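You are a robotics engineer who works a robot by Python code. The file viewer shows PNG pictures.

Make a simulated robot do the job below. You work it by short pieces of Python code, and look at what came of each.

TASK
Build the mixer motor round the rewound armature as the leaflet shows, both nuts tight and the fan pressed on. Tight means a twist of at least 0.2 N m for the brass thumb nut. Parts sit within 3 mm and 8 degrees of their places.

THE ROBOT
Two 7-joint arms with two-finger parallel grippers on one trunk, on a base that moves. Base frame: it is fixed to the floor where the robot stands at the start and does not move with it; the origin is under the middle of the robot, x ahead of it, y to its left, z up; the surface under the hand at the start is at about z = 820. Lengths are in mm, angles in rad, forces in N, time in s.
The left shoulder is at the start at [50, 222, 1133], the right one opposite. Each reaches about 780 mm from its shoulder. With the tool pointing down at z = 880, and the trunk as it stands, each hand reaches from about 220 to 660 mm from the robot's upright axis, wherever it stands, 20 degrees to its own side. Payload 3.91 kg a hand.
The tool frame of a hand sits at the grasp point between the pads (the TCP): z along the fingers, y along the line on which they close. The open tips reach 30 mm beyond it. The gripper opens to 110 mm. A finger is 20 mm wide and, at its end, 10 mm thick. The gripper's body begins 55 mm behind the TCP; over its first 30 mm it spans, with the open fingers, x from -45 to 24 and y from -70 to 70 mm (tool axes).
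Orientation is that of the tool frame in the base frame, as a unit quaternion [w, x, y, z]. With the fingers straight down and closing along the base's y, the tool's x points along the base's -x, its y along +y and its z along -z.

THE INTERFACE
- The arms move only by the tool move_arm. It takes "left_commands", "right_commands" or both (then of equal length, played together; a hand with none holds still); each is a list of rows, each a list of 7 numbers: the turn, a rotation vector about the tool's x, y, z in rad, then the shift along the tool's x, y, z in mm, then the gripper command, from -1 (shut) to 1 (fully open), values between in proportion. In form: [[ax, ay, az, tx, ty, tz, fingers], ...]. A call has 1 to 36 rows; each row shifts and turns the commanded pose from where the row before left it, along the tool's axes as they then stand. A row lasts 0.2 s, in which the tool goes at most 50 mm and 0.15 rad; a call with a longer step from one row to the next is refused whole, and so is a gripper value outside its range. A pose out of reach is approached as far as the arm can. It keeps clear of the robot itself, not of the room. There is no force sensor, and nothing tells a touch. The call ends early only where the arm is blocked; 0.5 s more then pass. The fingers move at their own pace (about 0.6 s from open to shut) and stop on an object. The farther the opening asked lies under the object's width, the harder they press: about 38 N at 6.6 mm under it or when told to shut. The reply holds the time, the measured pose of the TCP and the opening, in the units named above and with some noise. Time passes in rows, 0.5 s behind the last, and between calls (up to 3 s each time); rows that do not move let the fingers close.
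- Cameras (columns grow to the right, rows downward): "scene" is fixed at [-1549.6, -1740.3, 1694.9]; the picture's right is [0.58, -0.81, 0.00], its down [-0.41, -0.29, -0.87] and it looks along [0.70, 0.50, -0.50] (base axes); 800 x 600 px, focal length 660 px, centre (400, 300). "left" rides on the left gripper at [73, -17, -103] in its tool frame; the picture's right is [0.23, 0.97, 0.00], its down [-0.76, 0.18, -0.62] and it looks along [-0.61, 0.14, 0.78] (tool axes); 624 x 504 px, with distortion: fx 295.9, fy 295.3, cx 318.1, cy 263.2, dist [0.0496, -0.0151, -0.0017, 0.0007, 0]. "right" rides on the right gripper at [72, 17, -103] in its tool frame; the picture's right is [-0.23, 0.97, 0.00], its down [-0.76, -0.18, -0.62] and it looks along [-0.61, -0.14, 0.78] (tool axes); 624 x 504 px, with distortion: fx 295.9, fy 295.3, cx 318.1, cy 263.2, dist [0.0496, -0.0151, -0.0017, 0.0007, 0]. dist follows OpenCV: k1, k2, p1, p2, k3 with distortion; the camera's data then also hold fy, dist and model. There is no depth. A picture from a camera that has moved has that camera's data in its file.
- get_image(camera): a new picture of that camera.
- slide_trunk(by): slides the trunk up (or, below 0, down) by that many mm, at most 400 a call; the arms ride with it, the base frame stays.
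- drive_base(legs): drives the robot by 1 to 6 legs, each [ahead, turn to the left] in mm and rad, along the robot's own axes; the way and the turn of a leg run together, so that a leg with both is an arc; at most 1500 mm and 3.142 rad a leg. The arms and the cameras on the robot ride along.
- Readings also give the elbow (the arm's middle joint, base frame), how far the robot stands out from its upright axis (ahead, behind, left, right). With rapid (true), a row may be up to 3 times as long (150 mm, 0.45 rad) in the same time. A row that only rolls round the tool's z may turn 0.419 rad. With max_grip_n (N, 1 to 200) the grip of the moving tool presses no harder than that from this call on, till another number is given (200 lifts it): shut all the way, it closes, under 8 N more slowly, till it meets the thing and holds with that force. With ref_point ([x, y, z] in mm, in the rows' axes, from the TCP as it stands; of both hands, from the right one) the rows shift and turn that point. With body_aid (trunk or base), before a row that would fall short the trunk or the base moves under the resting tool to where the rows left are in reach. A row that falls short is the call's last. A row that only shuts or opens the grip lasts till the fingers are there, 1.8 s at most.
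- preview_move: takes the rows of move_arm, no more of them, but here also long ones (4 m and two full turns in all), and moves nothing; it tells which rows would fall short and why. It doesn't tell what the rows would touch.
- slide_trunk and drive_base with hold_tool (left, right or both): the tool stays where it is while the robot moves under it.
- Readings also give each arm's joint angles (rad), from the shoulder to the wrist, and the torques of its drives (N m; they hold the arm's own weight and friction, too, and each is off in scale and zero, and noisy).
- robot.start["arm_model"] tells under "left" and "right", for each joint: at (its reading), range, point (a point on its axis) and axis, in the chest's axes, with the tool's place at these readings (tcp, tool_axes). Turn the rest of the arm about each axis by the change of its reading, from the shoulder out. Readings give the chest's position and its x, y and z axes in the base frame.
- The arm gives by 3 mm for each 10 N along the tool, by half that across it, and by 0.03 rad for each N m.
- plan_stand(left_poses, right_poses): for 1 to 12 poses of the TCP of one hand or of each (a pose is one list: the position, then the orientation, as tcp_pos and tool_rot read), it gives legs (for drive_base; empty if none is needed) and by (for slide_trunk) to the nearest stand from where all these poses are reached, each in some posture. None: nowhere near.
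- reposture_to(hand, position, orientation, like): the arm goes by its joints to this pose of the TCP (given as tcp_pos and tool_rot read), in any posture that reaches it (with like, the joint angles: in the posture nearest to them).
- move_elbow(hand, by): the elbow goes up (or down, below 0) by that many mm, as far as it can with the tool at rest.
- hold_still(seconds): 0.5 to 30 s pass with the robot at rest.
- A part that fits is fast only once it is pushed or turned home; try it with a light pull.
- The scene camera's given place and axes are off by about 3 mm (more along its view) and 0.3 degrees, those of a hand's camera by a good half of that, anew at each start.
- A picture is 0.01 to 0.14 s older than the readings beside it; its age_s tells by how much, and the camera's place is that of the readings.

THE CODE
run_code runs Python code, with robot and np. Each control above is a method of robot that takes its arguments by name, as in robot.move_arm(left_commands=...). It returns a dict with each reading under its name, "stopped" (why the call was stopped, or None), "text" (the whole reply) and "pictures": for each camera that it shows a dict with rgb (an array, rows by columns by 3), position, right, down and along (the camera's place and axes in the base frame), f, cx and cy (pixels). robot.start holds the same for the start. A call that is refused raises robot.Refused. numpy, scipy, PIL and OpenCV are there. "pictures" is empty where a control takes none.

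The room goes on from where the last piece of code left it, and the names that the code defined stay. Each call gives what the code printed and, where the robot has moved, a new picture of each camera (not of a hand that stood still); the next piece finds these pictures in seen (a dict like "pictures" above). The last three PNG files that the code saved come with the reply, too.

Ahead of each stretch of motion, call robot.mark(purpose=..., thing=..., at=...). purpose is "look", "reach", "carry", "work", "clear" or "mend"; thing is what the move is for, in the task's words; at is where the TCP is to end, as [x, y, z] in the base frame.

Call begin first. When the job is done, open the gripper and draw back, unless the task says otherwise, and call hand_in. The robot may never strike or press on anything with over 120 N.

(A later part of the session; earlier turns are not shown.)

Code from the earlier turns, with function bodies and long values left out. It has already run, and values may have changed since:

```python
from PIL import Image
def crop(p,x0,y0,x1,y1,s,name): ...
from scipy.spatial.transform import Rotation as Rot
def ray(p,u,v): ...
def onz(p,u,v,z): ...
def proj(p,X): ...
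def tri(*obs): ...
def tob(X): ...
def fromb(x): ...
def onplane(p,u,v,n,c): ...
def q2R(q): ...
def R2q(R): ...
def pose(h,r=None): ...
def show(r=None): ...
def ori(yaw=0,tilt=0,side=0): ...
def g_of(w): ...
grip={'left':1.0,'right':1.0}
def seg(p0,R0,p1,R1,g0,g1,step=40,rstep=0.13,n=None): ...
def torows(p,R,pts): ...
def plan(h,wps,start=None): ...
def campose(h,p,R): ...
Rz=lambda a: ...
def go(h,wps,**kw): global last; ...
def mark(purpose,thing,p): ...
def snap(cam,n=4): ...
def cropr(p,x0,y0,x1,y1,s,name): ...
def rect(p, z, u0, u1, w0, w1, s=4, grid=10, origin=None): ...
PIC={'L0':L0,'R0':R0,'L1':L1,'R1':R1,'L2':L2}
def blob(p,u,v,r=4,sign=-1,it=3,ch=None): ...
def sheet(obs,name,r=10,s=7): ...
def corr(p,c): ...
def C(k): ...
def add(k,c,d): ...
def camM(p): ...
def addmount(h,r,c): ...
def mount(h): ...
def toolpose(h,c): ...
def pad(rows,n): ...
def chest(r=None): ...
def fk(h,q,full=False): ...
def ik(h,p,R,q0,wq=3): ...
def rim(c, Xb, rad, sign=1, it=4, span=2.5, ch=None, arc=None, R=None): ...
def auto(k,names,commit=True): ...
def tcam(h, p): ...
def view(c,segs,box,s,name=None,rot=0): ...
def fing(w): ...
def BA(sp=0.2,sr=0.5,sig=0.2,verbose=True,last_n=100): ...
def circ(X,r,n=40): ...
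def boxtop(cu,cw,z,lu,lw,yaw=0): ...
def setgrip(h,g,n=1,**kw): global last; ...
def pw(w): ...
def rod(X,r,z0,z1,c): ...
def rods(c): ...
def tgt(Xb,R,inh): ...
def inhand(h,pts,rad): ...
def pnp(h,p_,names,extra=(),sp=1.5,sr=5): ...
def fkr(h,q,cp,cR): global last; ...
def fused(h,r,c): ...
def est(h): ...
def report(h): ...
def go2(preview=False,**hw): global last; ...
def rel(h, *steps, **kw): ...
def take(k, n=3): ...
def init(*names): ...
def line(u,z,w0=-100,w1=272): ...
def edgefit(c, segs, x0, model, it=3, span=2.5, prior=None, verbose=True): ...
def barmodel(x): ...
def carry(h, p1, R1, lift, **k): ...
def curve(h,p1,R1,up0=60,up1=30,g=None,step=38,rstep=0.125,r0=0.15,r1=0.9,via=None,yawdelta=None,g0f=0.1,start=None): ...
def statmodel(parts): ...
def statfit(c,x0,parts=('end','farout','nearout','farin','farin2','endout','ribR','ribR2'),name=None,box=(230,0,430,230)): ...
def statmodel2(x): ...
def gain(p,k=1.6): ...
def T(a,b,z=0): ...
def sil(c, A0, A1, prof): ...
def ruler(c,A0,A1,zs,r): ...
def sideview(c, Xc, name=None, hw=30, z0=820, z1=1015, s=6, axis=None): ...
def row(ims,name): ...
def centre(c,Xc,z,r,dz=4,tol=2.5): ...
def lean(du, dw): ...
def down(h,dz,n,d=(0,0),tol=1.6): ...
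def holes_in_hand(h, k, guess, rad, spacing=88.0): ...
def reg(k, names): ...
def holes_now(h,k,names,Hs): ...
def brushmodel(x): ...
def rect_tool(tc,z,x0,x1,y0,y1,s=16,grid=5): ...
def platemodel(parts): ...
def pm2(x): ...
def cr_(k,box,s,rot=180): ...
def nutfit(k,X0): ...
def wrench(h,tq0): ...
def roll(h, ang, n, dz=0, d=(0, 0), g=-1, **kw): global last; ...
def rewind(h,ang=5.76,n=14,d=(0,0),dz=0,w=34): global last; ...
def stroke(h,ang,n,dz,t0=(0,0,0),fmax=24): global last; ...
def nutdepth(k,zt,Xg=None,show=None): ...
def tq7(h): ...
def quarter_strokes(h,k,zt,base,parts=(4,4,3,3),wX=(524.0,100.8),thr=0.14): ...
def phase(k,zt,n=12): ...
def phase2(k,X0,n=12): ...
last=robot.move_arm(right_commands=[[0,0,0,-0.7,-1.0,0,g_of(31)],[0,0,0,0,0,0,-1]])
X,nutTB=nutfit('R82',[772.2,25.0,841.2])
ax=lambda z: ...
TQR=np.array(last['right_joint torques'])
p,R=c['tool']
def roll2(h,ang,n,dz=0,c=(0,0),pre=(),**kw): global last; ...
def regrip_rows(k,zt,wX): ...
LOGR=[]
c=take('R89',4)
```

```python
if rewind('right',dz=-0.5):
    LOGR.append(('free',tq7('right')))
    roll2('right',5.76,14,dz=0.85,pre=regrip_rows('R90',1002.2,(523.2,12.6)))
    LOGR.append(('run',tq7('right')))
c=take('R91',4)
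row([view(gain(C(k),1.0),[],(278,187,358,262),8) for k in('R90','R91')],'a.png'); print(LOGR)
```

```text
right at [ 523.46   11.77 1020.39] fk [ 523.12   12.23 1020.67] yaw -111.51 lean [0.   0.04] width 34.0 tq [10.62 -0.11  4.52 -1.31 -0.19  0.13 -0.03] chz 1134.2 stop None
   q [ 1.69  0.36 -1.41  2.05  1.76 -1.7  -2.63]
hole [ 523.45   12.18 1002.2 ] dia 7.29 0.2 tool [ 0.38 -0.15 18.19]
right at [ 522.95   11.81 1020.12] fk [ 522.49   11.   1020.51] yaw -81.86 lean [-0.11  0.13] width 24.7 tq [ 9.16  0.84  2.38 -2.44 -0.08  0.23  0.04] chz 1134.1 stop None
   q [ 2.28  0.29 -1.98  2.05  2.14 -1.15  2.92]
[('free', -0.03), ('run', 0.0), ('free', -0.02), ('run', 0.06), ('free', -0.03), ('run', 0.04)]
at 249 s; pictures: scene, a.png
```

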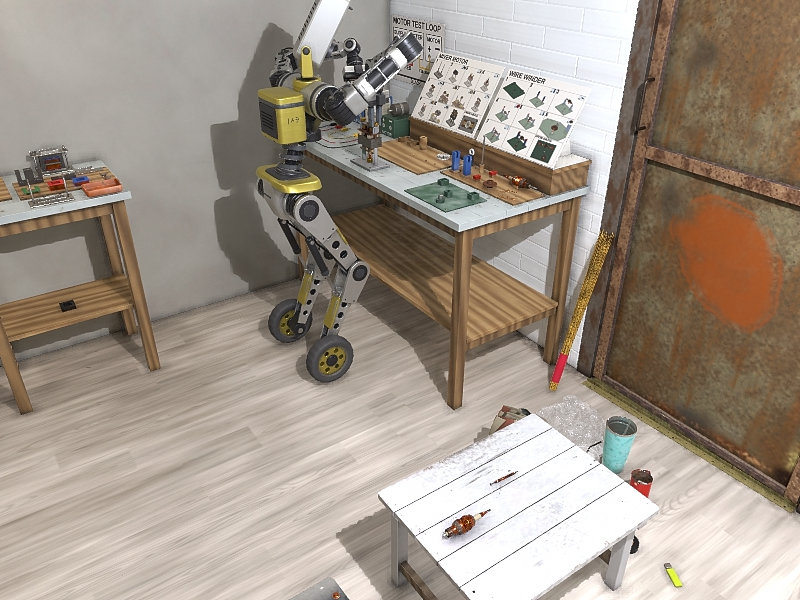

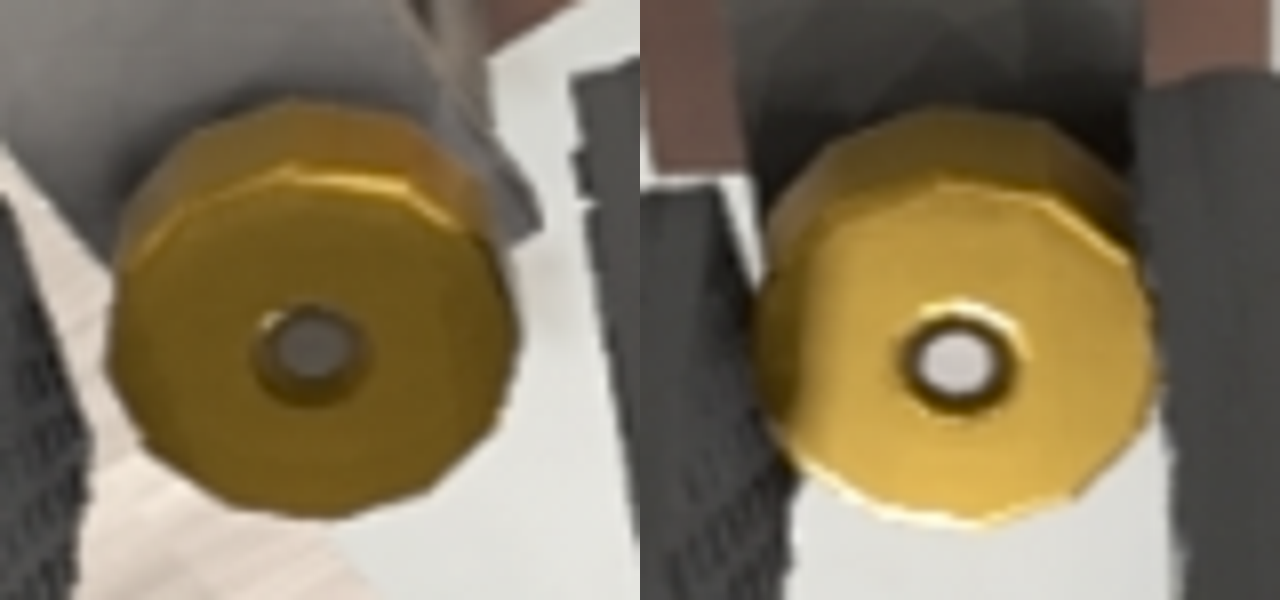

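```python
if rewind('right',dz=-1.2):
    LOGR.append(('free',tq7('right')))
    roll2('right',6*0.4114,6,dz=0.35,pre=regrip_rows('R92',1001.6,(523.2,12.4)),max_grip_n=38); done=6; LOGR.append((done,tq7('right')))
    while done<14 and tq7('right')<0.34:
        n=min(14-done,3 if tq7('right')<0.13 else 2 if tq7('right')<0.22 else 1)
        if not roll2('right',n*0.4114,n,dz=0.05*n): break
        done+=n; LOGR.append((done,tq7('right')))
c=take('R93',4)
row([view(gain(C(k),1.0),[],(278,187,358,262),8) for k in('R92','R93')],'a.png'); print(LOGR)
```

```text
right at [ 523.52   11.44 1020.41] fk [ 523.92   10.67 1020.63] yaw -111.63 lean [-0.06  0.3 ] width 33.8 tq [11.5   0.97  4.34 -1.05 -0.02  0.04  0.04] chz 1138.0 stop None
   q [ 1.68  0.37 -1.42  2.06  1.75 -1.68 -2.63]
hole [ 523.84   11.56 1001.6 ] dia 6.91 0.25 tool [ 0.16  0.31 18.81]
right at [ 522.98   12.51 1021.5 ] fk [ 522.72   12.22 1021.63] yaw 107.02 lean [0.24 0.17] width 24.4 tq [ 9.86  0.96  3.27 -1.15 -0.04  0.07  0.18] chz 1139.2 stop None
   q [ 1.84  0.37 -1.57  2.06  1.83 -1.54 -0.19]
right at [ 523.3    12.59 1020.21] fk [ 523.47   12.54 1019.67] yaw 59.60 lean [0.25 0.13] width 24.4 tq [ 9.93  1.2   3.04 -1.47  0.07  0.12  0.23] chz 1138.5 stop None
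   q [ 1.92  0.37 -1.66  2.06  1.88 -1.46  0.61]
right at [ 523.3    12.67 1020.52] fk [ 523.64   12.48 1019.75] yaw 36.46 lean [0.32 0.07] width 24.4 tq [ 9.93  0.92  3.1  -1.42  0.01  0.15  0.28] chz 1138.4 stop None
   q [ 1.95  0.37 -1.68  2.06  1.9  -1.44  1.01]
right at [ 523.33   12.43 1020.57] fk [ 523.37   12.24 1020.45] yaw 12.95 lean [0.2  0.02] width 24.4 tq [ 9.71  1.31  2.95 -1.5  -0.02  0.21  0.3 ] chz 1138.5 stop None
   q [ 2.    0.36 -1.73  2.05  1.93 -1.39  1.4 ]
right at [ 522.99   12.94 1020.37] fk [ 523.02   12.07 1019.99] yaw -10.64 lean [ 0.18 -0.1 ] width 24.4 tq [ 9.94  0.76  2.73 -1.89 -0.07  0.12  0.35] chz 1138.5 stop None
   q [ 2.04  0.35 -1.76  2.05  1.95 -1.36  1.8 ]
[('free', -0.03), ('run', 0.0), ('free', -0.02), ('run', 0.06), ('free', -0.03), ('run', 0.04), ('free', 0.04), (6, 0.18), (8, 0.23), (9, 0.28), (10, 0.3), (11, 0.35)]
at 258 s; pictures: scene, right, a.png
```

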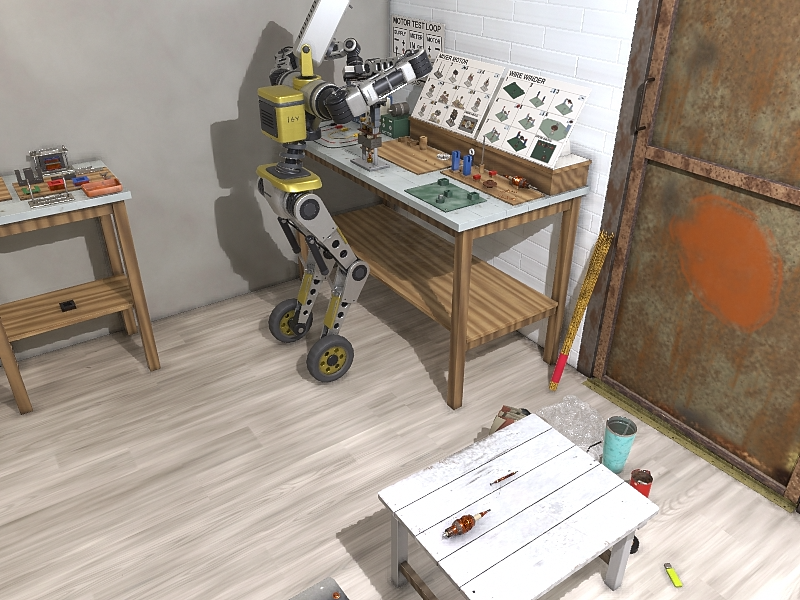

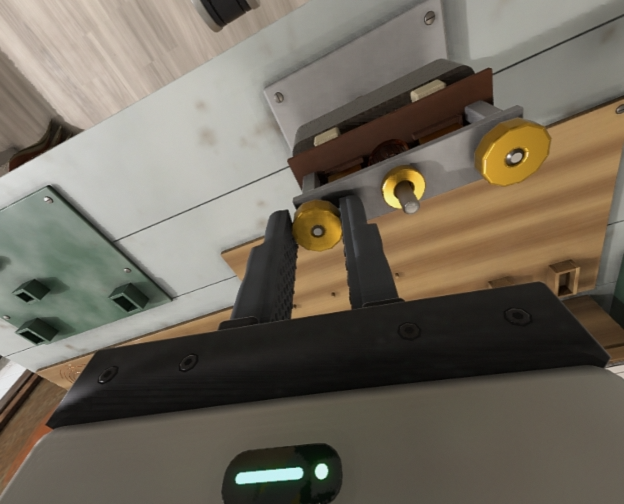

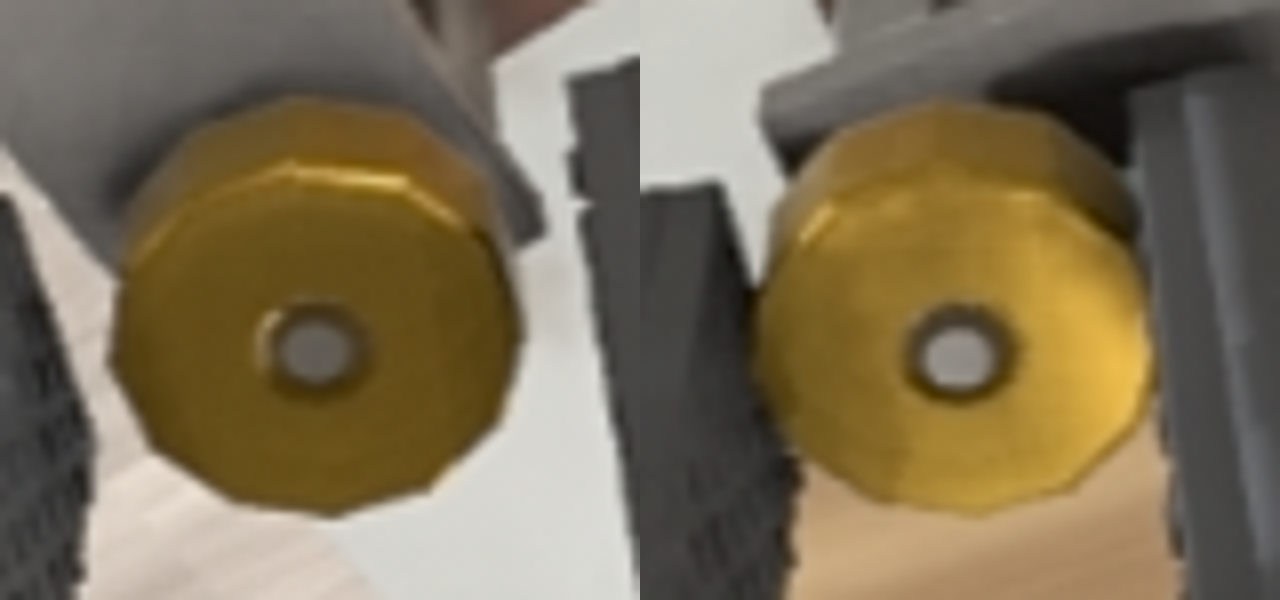

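```python
roll2('right',0.41,2); LOGR.append((12,tq7('right')))
mark('clear','thumb nut',[523.2,12.6,1050])
p,R=est('right'); x=tob(p)
w=[dict(p=x,R=R,g=g_of(35),n=1),dict(p=x+[0,0,10],R=R,n=1),dict(p=x+[0,0,30],R=R,n=1)]
mark('reach','fan',[811.2,-61.7,859.5])
g0=grip['right']; grip['right']=g_of(35)
w+=curve('right',[811.2,-61.7,900],ori(0),up0=35,up1=160,g=g_of(72),start=x+[0,0,30]); grip['right']=g0
print(go2(right=w))
c=take('R94',6); o=auto('R94',['fan'],commit=False)
rect(gain(c,1.0),839,775,848,-100,-25,12,10).save('a.png')
cl=take('L67',6); sideview(gain(cl,0.8),[523.5,56.7,990],z0=950,z1=1030,s=10,hw=45).save('b.png')
```

```text
right at [ 523.23   12.9  1020.42] fk [ 523.36   12.01 1020.18] yaw -34.11 lean [0.02 0.12] width 24.4 tq [ 9.77  1.39  2.63 -1.9  -0.01  0.16  0.34] chz 1136.2 stop None
   q [ 2.09  0.35 -1.81  2.05  1.99 -1.31  2.19]
right at [810.35 -64.16 898.82] fk [809.75 -64.3  898.84] yaw -0.52 lean [-0.02  0.23] width 72.5 tq [16.98  0.7   2.4  -1.41 -0.13  0.1   0.05] chz 1135.3 stop None
   n 15 err [-0.85 -2.46 -1.18] rot [ 0.23  0.02 -0.52] q [ 1.59  0.1  -1.9   0.68  1.84 -1.39  0.56]
True
R94 fan [811.64 -61.15 839.  ] dia 8.24 0.1
at 262 s; pictures: scene, right, a.png, b.png
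```

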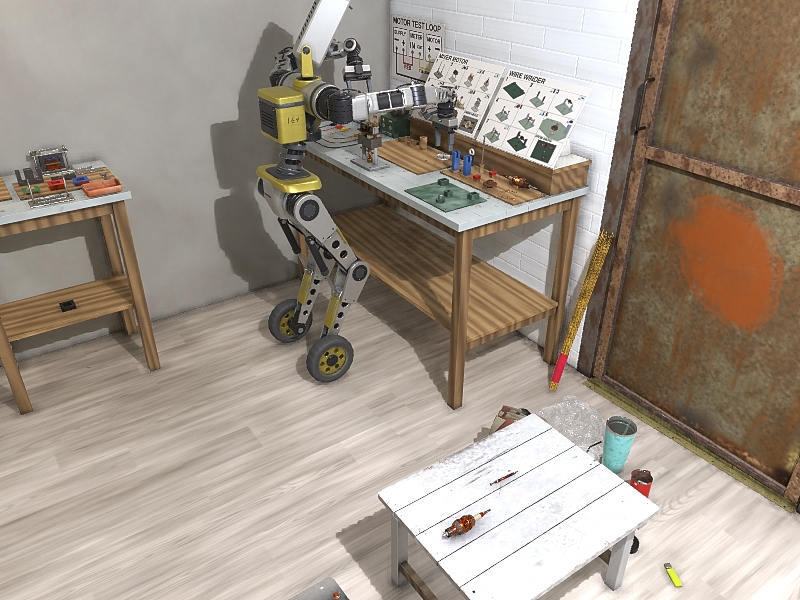

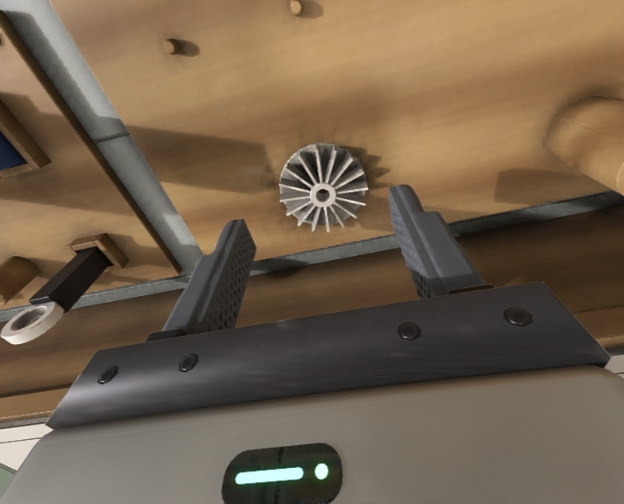

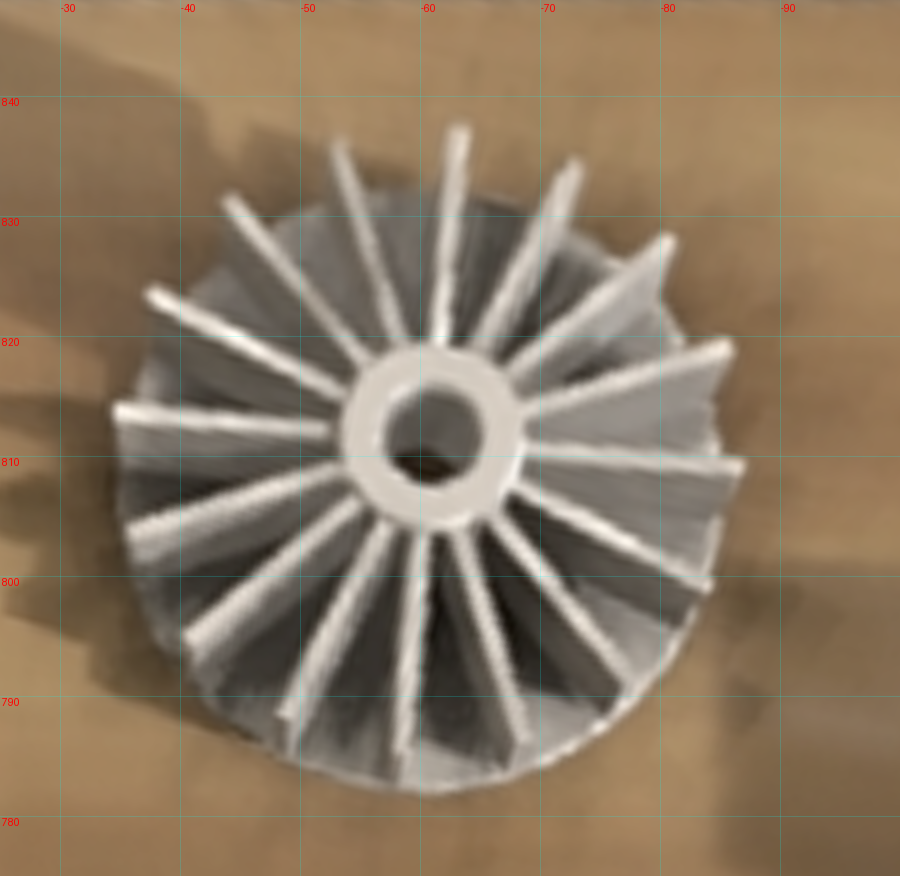

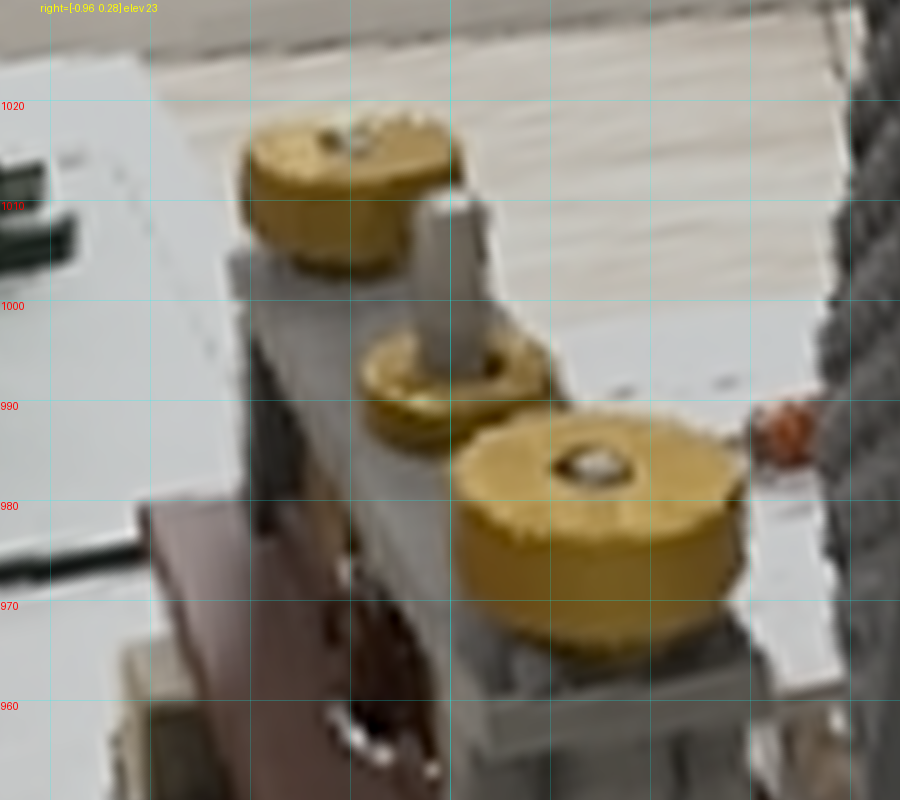

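```python
res=[]
for k in PIC:
    c=C(k)
    for X in ([930,-40,960],[930,60,960]):
        d=fromb(X)-c['position']; 
        if d@c['along']>0.55*np.linalg.norm(d):
            q=proj(c,fromb(X))[0]
            if 20<q[0]<604 and 20<q[1]<330: res.append((round(np.linalg.norm(d)),k,X[1],q.round(0)))
for r_ in sorted(res,key=lambda t:t[0])[:25]: print(r_)
ims=[Image.fromarray(C(k)['rgb']) for k in('L0','R0','L1')]; row(ims,'a.png')
ims=[Image.fromarray(C(k)['rgb']) for k in('R1','L2','L3')]; row(ims,'b.png')
```

```text
(247, 'L23', 60, array([285., 320.]))
(247, 'L24', 60, array([285., 320.]))
(265, 'L22', 60, array([292., 292.]))
(275, 'L23', -40, array([160., 311.]))
(275, 'L24', -40, array([160., 311.]))
(290, 'L22', -40, array([178., 284.]))
(366, 'L2', 60, array([323.,  71.]))
(378, 'L2', -40, array([225.,  70.]))
(516, 'L1', 60, array([279., 320.]))
(521, 'L1', -40, array([218., 310.]))
(565, 'L25', 60, array([277., 319.]))
(570, 'L25', -40, array([221., 311.]))
(591, 'R1', -40, array([498., 316.]))
(633, 'R1', 60, array([566., 307.]))
at 262 s; pictures: a.png, b.png
```

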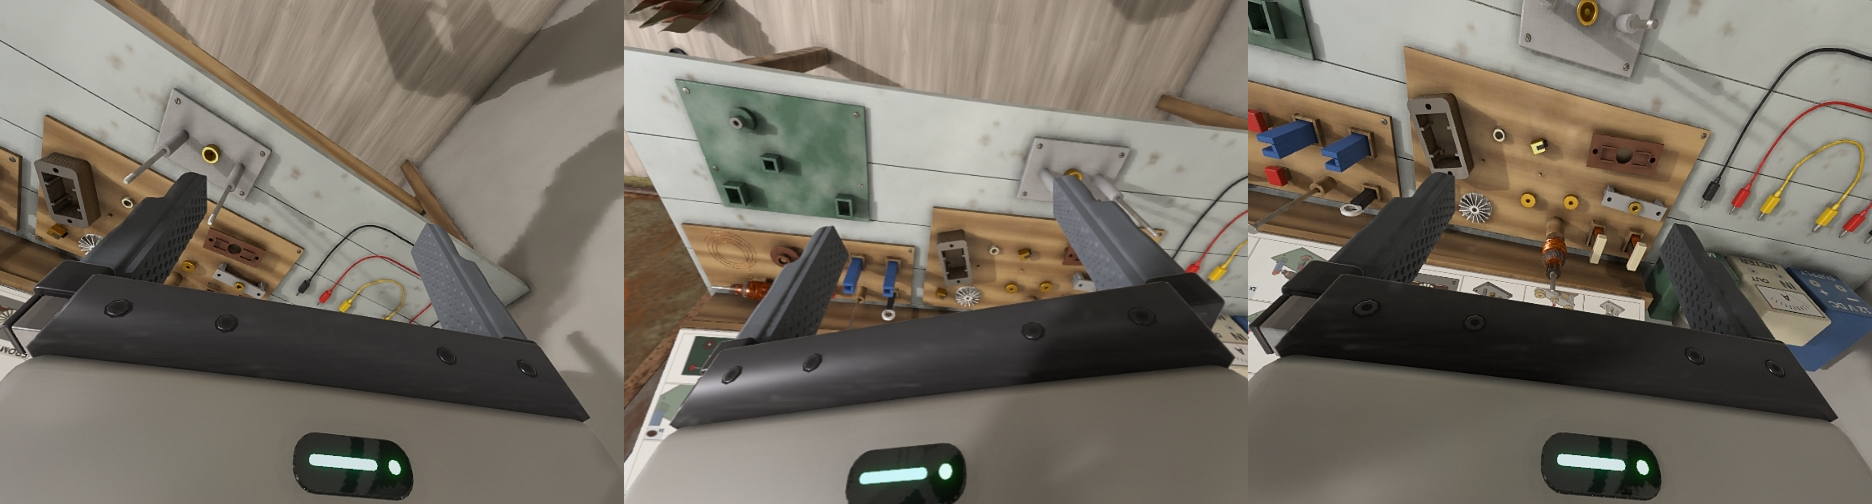

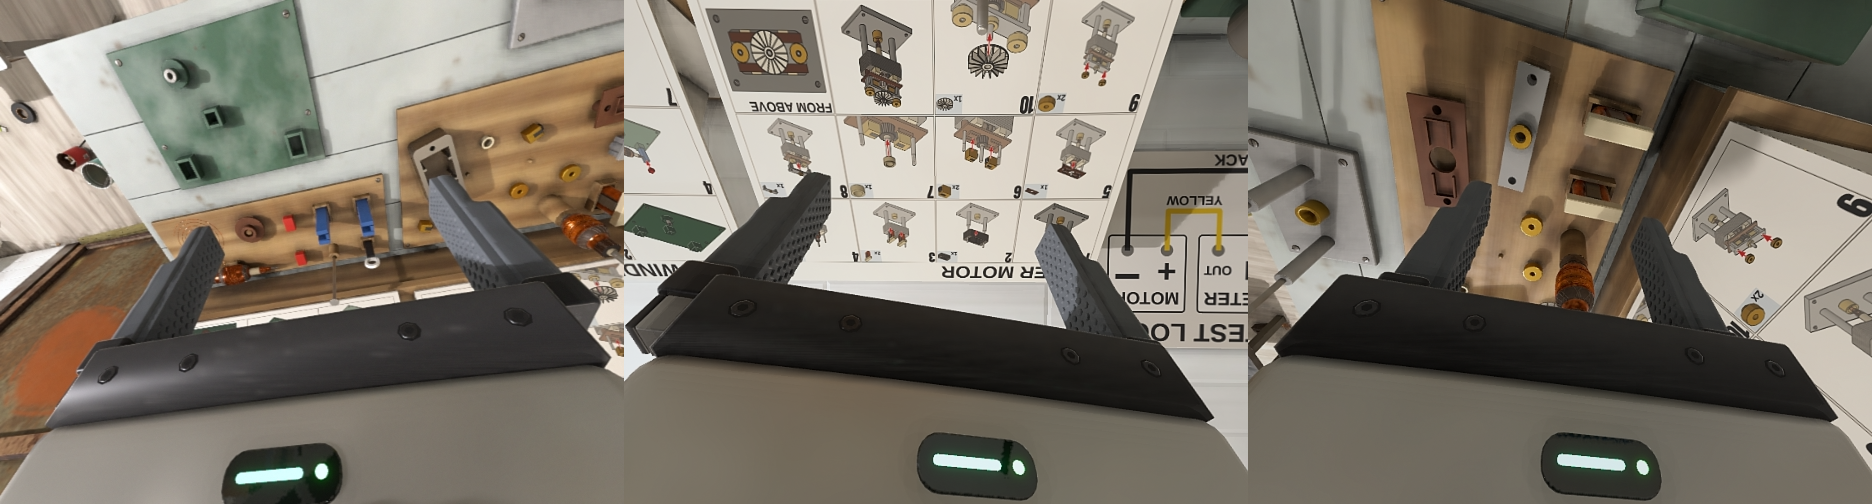

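```python
c=C('L2')
view(c,[],(70,0,420,125),5.4,'a.png',rot=180)
```

```text
at 262 s; pictures: a.png
```

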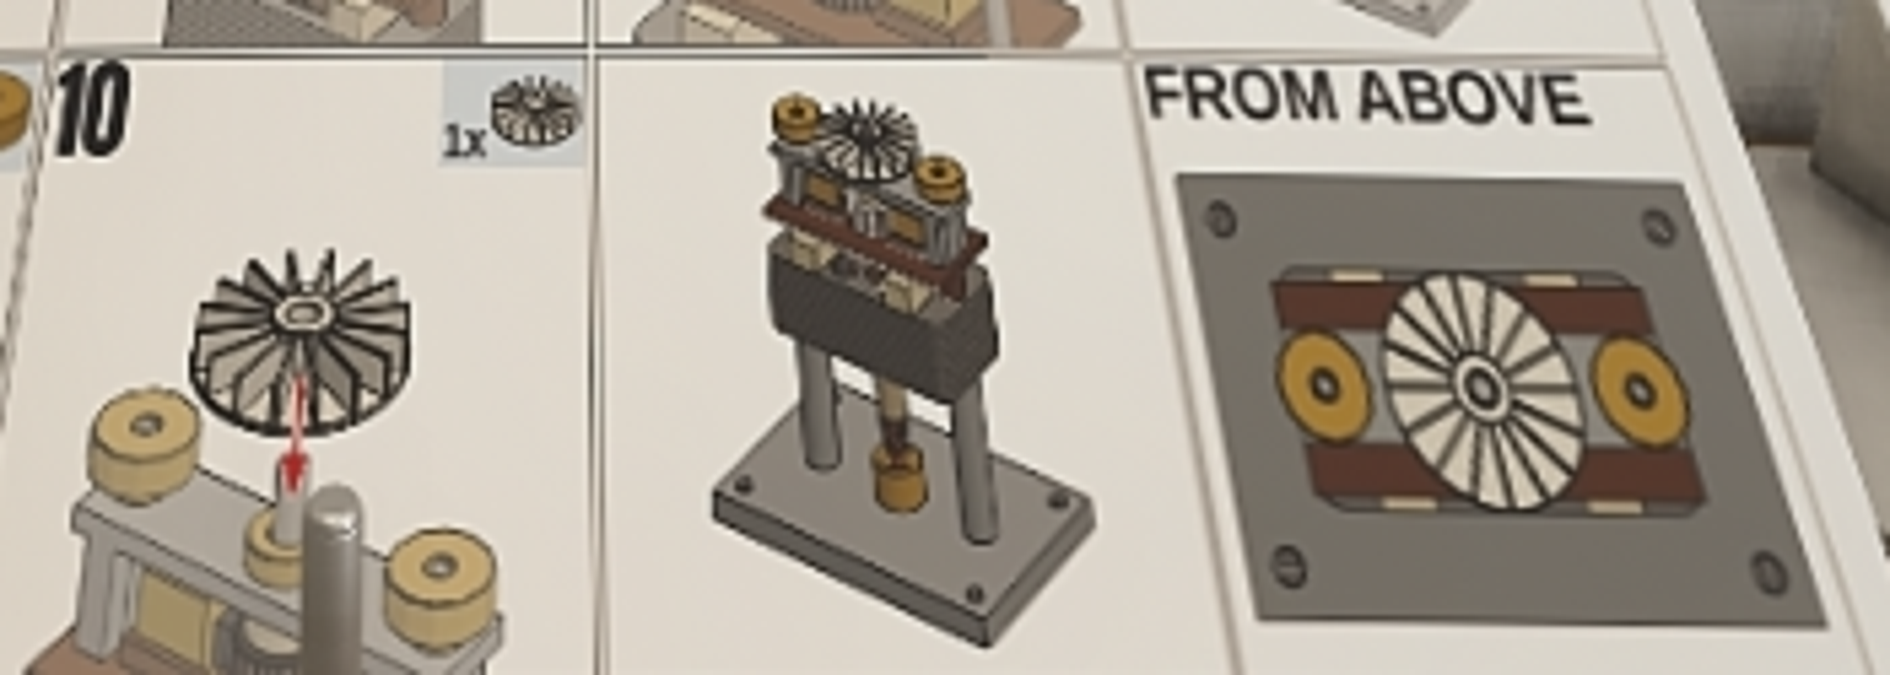

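```python
go2(right=[dict(p=[811.4,-61.2,874],R=ori(6.5),n=2),dict(p=[811.4,-61.2,859],R=ori(6.5),n=3)])
c=take('R95',5); p,R=c['tool']; uv,X,r,e=rim(c,[811.5,-61.2,839],4.1); print(X,2*r,e,'tool',R.T@(fromb(X)-p))
```

```text
right at [811.5  -61.86 859.21] fk [811.08 -61.95 858.79] yaw 6.42 lean [-0.19  0.02] width 72.5 tq [16.3  -0.24  1.95 -1.66 -0.15  0.09  0.  ] chz 1135.3 stop None
   n 5 err [ 0.1  -0.66  0.21] rot [ 0.02  0.19 -0.08] q [ 1.5   0.05 -1.89  0.58  1.81 -1.35  0.4 ]
[811.59 -61.81 839.  ] 8.334984763828958 0.1514039136924641 tool [-0.15  0.01 20.21]
at 264 s; pictures: scene, right
```

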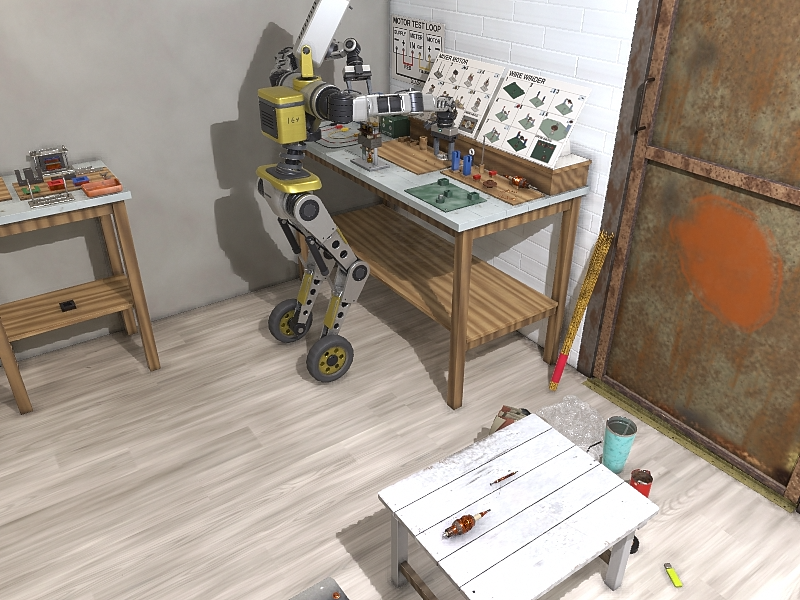

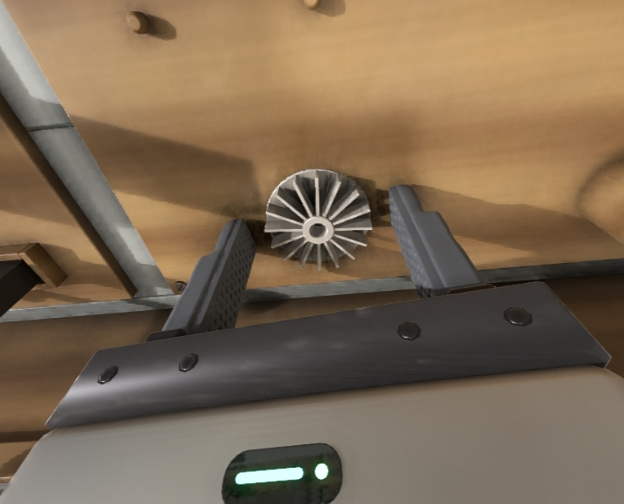

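```python
setgrip('right',-1)
c=take('R96',5); p,R=c['tool']; uv,X,r,e=rim(c,[811.5,-61.7,839],4.1); fanT=R.T@(fromb(X)-p); print(X,2*r,e,'tool',fanT,uv)
mark('carry','fan',[523.4,56.7,1036])
R1=ori(90); P=tgt([523.3,56.7,1031],R1,fanT); print(P)
ok=go2(right=carry('right',P,R1,20,up0=270,up1=50,r0=0.2,r1=0.95))
c=take('R97',6); TQR=np.array(last['right_joint torques'])
Image.fromarray(gain(c,1.1)['rgb']).resize((1248,1008),Image.BICUBIC).save('a.png')
cl=take('L68',6); sideview(gain(cl,0.8),[523.5,56.7,1005],z0=975,z1=1045,s=11,hw=42).save('b.png')
```

```text
width 52.4 at [811.35 -61.26 859.12] tq [16.76  0.09  1.93 -1.4  -0.08  0.01  0.  ]
[811.59 -61.43 839.  ] 8.268671898137478 0.20236487651143897 tool [-0.28 -0.21 20.12] [316.77 230.67]
[ 523.09   56.42 1051.12]
right at [ 522.63   55.73 1050.63] fk [ 523.07   55.72 1050.34] yaw 90.20 lean [ 0.13 -0.17] width 52.4 tq [10.34  1.71  4.1  -2.31 -0.1   0.03 -0.05] chz 1137.1 stop None
   n 20 err [-0.46 -0.69 -0.49] rot [-0.17 -0.13  0.2 ] q [ 1.95  0.22 -1.58  1.91  1.95 -1.52  0.1 ]
at 269 s; pictures: scene, right, a.png, b.png
```

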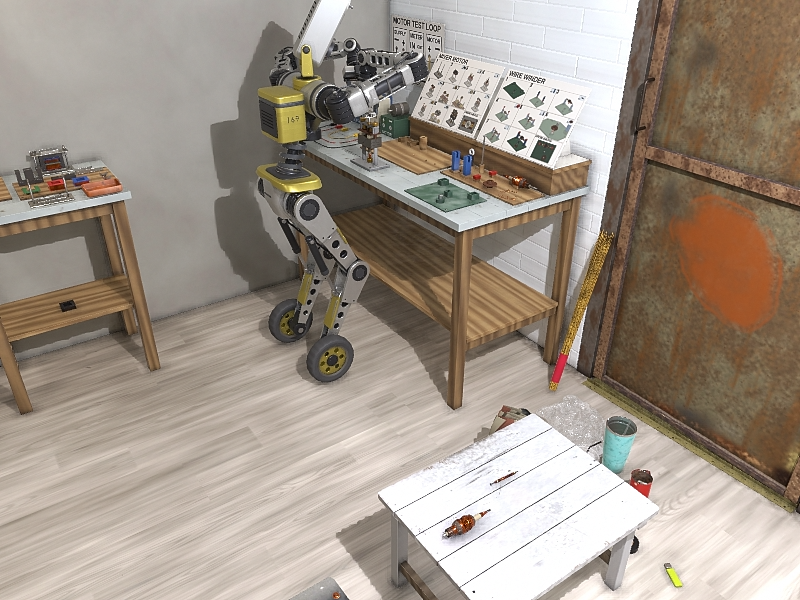

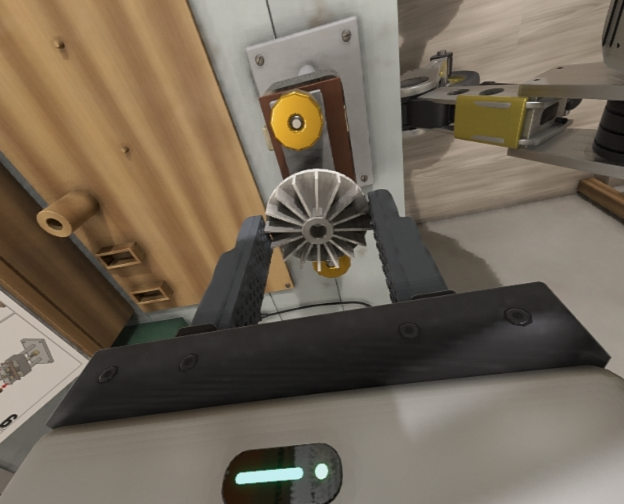

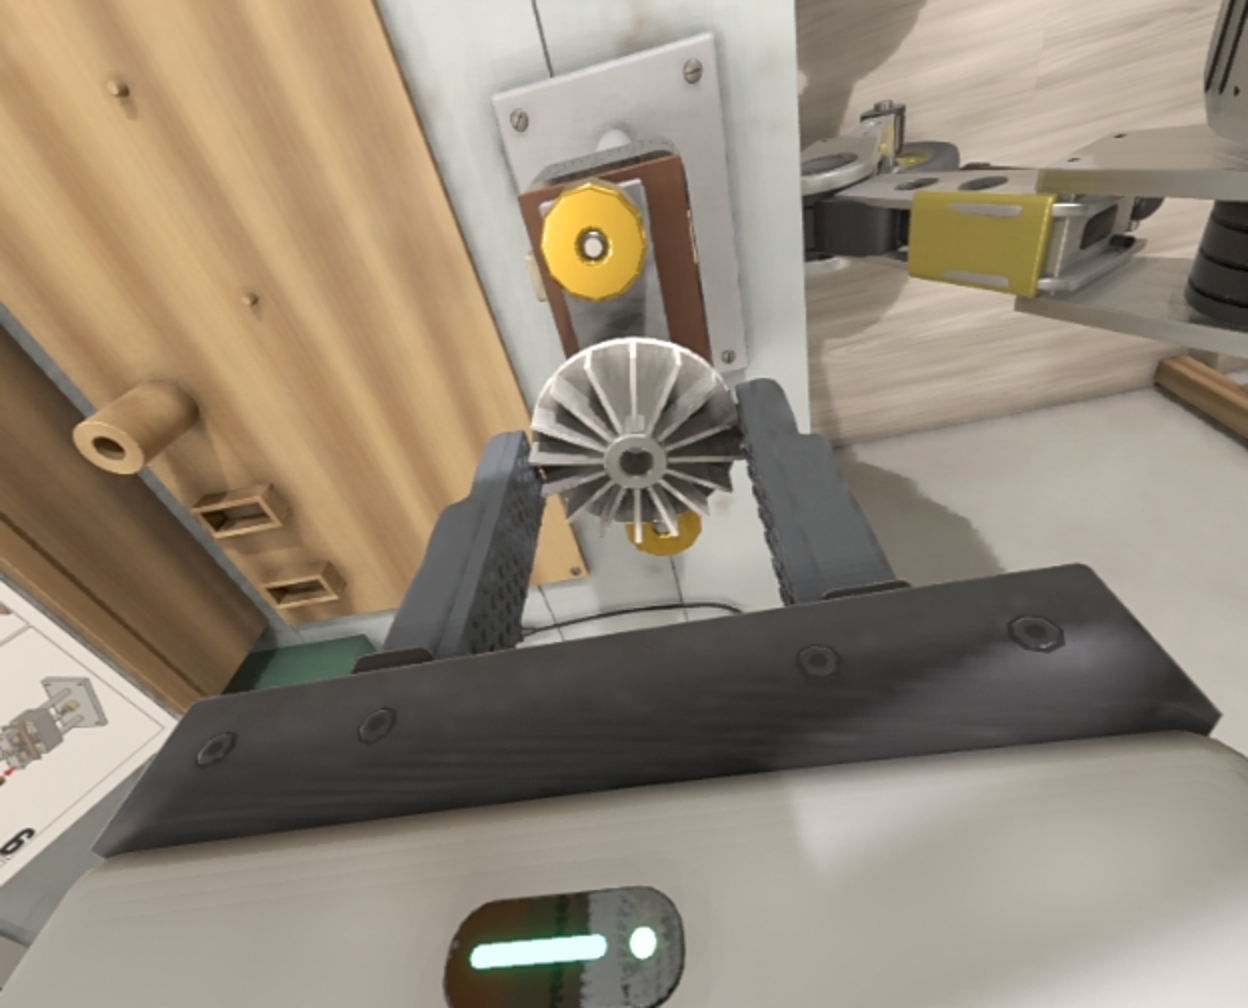

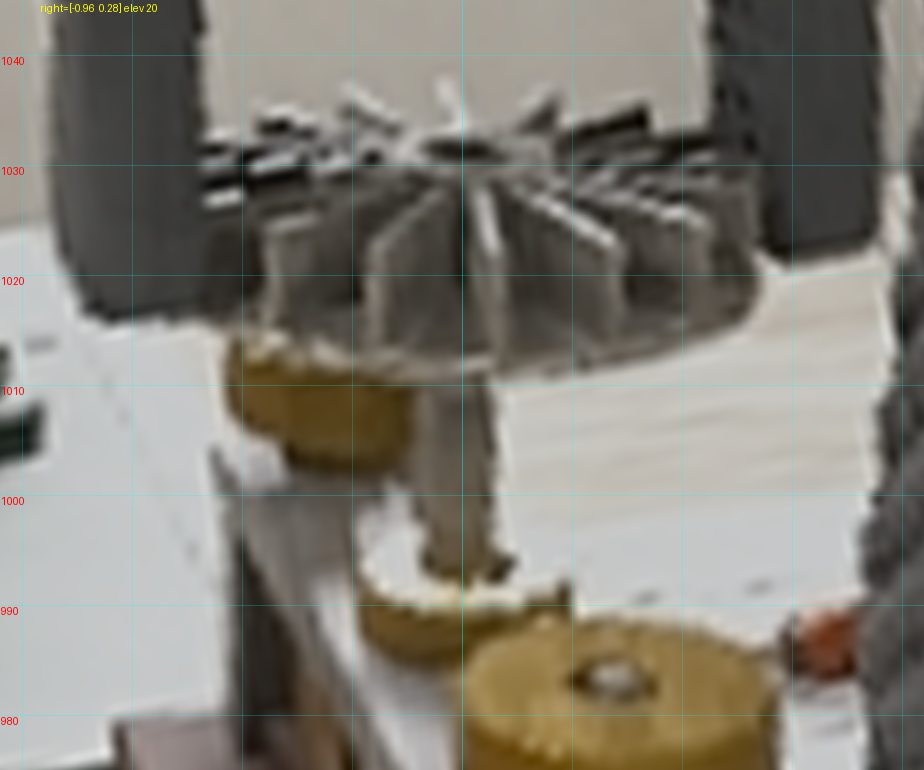

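```python
for k,g_ in (('R91',[523,12]),('R92',[523.8,11.6]),('R93',[523,12.5]),('R86',[523.3,12.6])):
    c=C(k); _,Xn,rn,en=rim(c,[*g_,1001.3],2.0,sign=-1); _,Xs,rs_,es=rim(c,[Xn[0]+0.5,Xn[1]+44,1009.5],2.7); _,Xb_,rb_,eb=rim(c,[Xn[0]+0.3,Xn[1]+44,993.3],10)
    print(k,'rod',Xn,round(rn,2),'shaft-rod',Xs-Xn,round(rs_,2),round(es,2),'bush-rod',Xb_-Xn,round(rb_,2),'cam',tob(c['position']).round(0))
row([rect(gain(C(k),1.2),1009.5,514,533,46,66,24,2) for k in('R91','R92','R93')],'a.png')
c=C('R97'); p,R=PIC['R97']['tool']; _,Xn,rn,en=rim(c,[523,12,1001.3],2.0,sign=-1); _,Xh,rh,eh=rim(c,Xn,3.4); print('rod now',Xn,rn,Xh,rh)
Fh=tob(p+R@fanT); Fb=tob(p+R@(fanT+[0,0,12])); print('fan hub',Fh,'bottom',Fb,rim(c,Fh,4.1))
rect(gain(c,1.0),1001.3,505,541,-4,28,20,2).save('b.png')
```

```text
R91 rod [ 522.94   11.47 1001.3 ] 2.07 shaft-rod [ 0.79 43.82  8.2 ] 2.17 0.2 bush-rod [-0.38 44.79 -8.  ] 10.63 cam [ 530.   89. 1124.]
R92 rod [ 523.64   11.73 1001.3 ] 1.98 shaft-rod [ 0.41 44.02  8.2 ] 2.64 0.29 bush-rod [-0.2  44.09 -8.  ] 9.63 cam [ 568.   74. 1124.]
R93 rod [ 523.26   12.99 1001.3 ] 2.05 shaft-rod [-0.1  43.59  8.2 ] 3.64 0.2 bush-rod [ 0.73 44.01 -8.  ] 9.87 cam [ 452.   45. 1123.]
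R86 rod [ 524.4    13.98 1001.3 ] 1.82 shaft-rod [-0.14 42.87  8.2 ] 2.24 0.21 bush-rod [-1.21 43.72 -8.  ] 10.67 cam [ 531.   90. 1127.]
rod now [ 523.34   13.39 1001.3 ] 2.015196094170977 [ 523.54   12.97 1001.3 ] 4.062667969083026
fan hub [ 522.89   55.96 1030.5 ] bottom [ 522.92   55.92 1018.5 ] (array([317.67, 230.45]), array([ 522.44,   55.93, 1030.5 ]), np.float64(4.1002320493641315), np.float64(0.11719122541305696))
at 269 s; pictures: a.png, b.png
```

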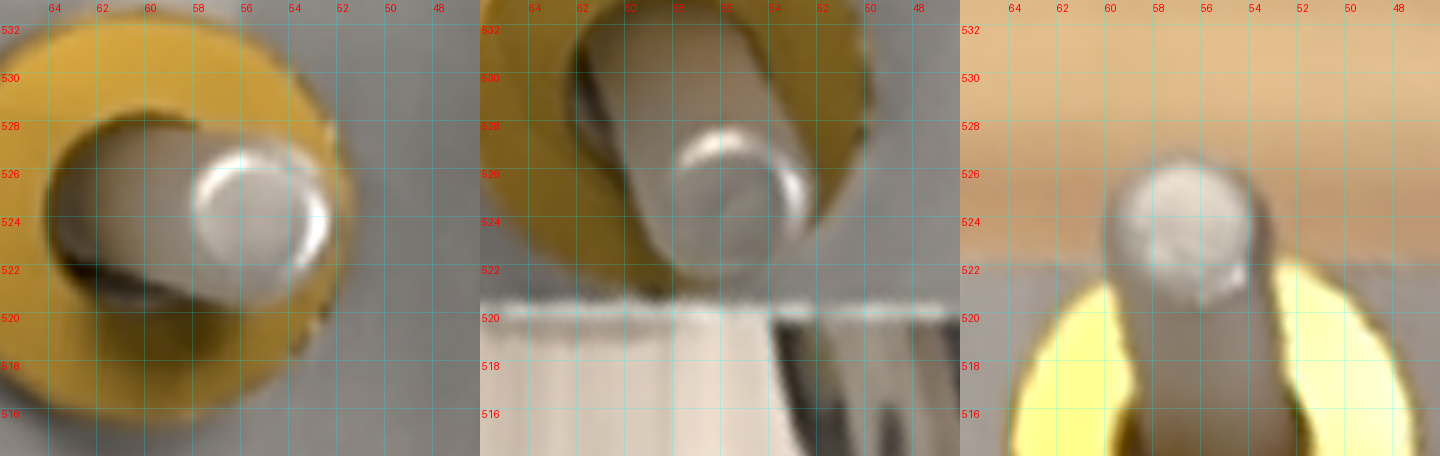

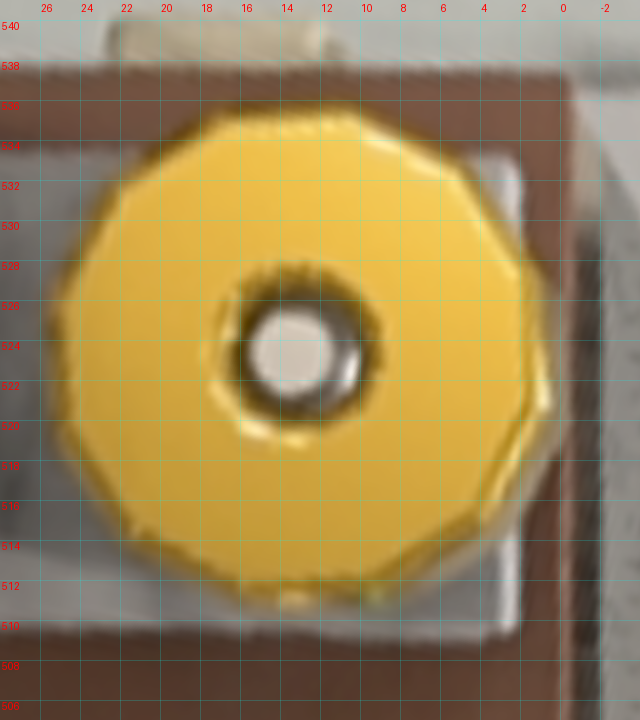

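```python
rel('right',((1.2,1.2,-6),3))
c=take('R98',6); p,R=c['tool']; _,Xn,rn,en=rim(c,[523,13,1001.3],2.0,sign=-1); S=Xn+[0.5,43.8,0]
fanT2=(fanT+R.T@(fromb(rim(c,tob(p+R@fanT),4.1)[1])-p))/2
Fb=tob(p+R@(fanT2+[0,0,12])); print('rod',Xn,'shaft',S,'fan bottom',Fb,'off',(S-Fb)[:2],fanT2)
cl=take('L69',6); sideview(gain(cl,0.8),[523.5,56.7,1005],z0=985,z1=1040,s=14,hw=32).save('b.png')
```

```text
right at [ 524.14   57.77 1043.97] fk [ 524.67   57.57 1044.2 ] yaw 90.22 lean [ 0.09 -0.23] width 52.4 tq [10.59  1.38  4.24 -1.94 -0.15  0.07  0.04] chz 1137.1 stop None
   n 3 err [ 0.31  0.83 -0.66] rot [-0.06  0.04  0.02] q [ 1.94  0.21 -1.59  1.9   1.93 -1.52  0.1 ]
rod [ 523.41   13.66 1001.3 ] shaft [ 523.91   57.46 1001.3 ] fan bottom [ 524.22   57.93 1011.84] off [-0.32 -0.47] [-0.29 -0.04 20.12]
at 270 s; pictures: scene, right, b.png
```

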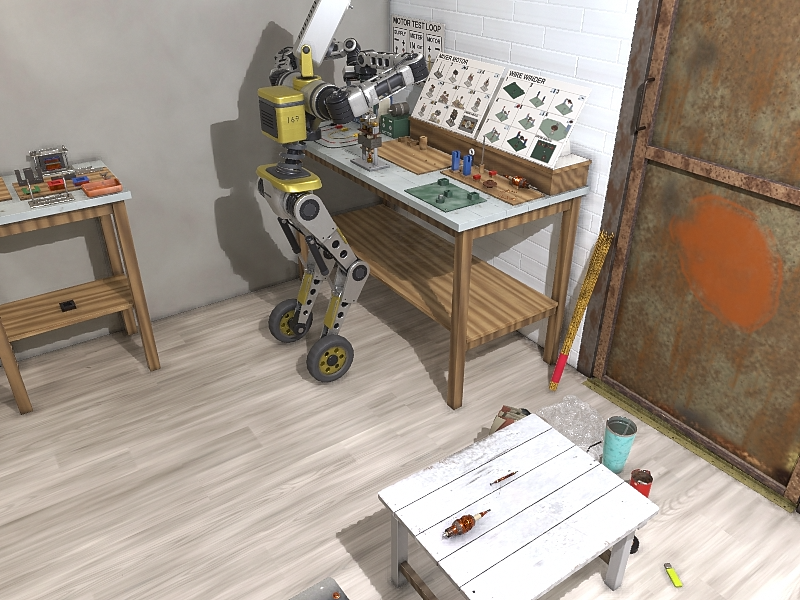

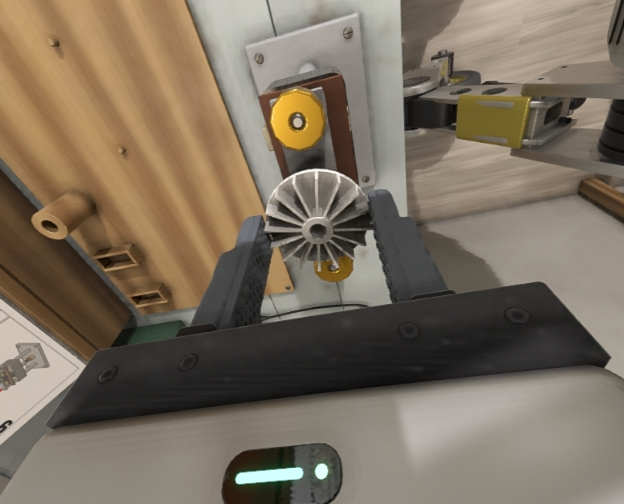

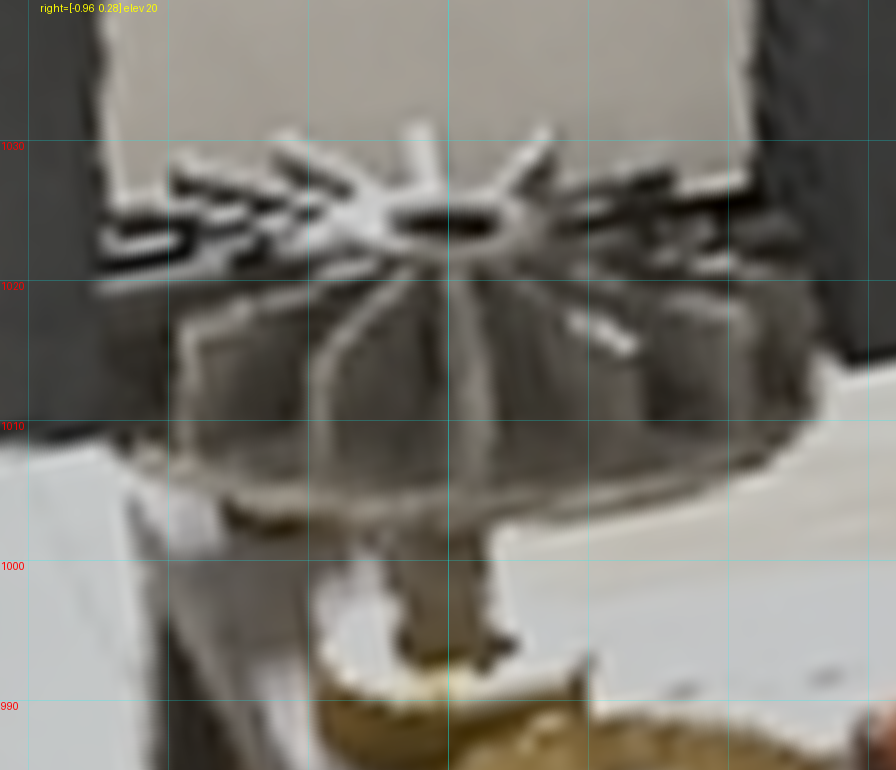

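```python
TQR=(TQR+np.array(last['right_joint torques']))/2
def fanstate(k):
    c=take(k,5); p,R=c['tool']; _,Xn,rn,en=rim(c,[523.4,13.3,1001.3],2.0,sign=-1); uv,Xh,rh,eh=rim(c,tob(p+R@fanT2),4.1)
    print('   hub top',tob(p+R@fanT2),'uv',uv,'rod',Xn); return wrench('right',TQR)
ok=down('right',6.5,4,d=(-0.2,-0.4)); print(ok); fanstate('R99')
cl=take('L70',6); sideview(gain(cl,0.8),[523.5,56.7,1005],z0=985,z1=1040,s=14,hw=32).save('b.png')
view(gain(C('R99'),1.0),[],(258,160,378,285),7,'a.png')
```

```text
right at [ 524.45   56.73 1037.42] fk [ 524.3    56.86 1037.2 ] yaw 90.20 lean [ 0.17 -0.24] width 52.4 tq [10.54  1.11  4.15 -2.31 -0.11  0.04  0.03] chz 1137.1 stop None
   n 4 err [ 0.51 -0.64 -0.05] rot [-0.   -0.07 -0.02] q [ 1.93  0.22 -1.6   1.91  1.92 -1.51  0.11]
True
   hub top [ 524.55   56.93 1017.3 ] uv [317.47 230.42] rod [ 523.94   13.02 1001.3 ]
   hand exerts F [0.2 1.  0.1] M [-0.23  0.05 -0.04]
at 271 s; pictures: scene, right, b.png, a.png
```

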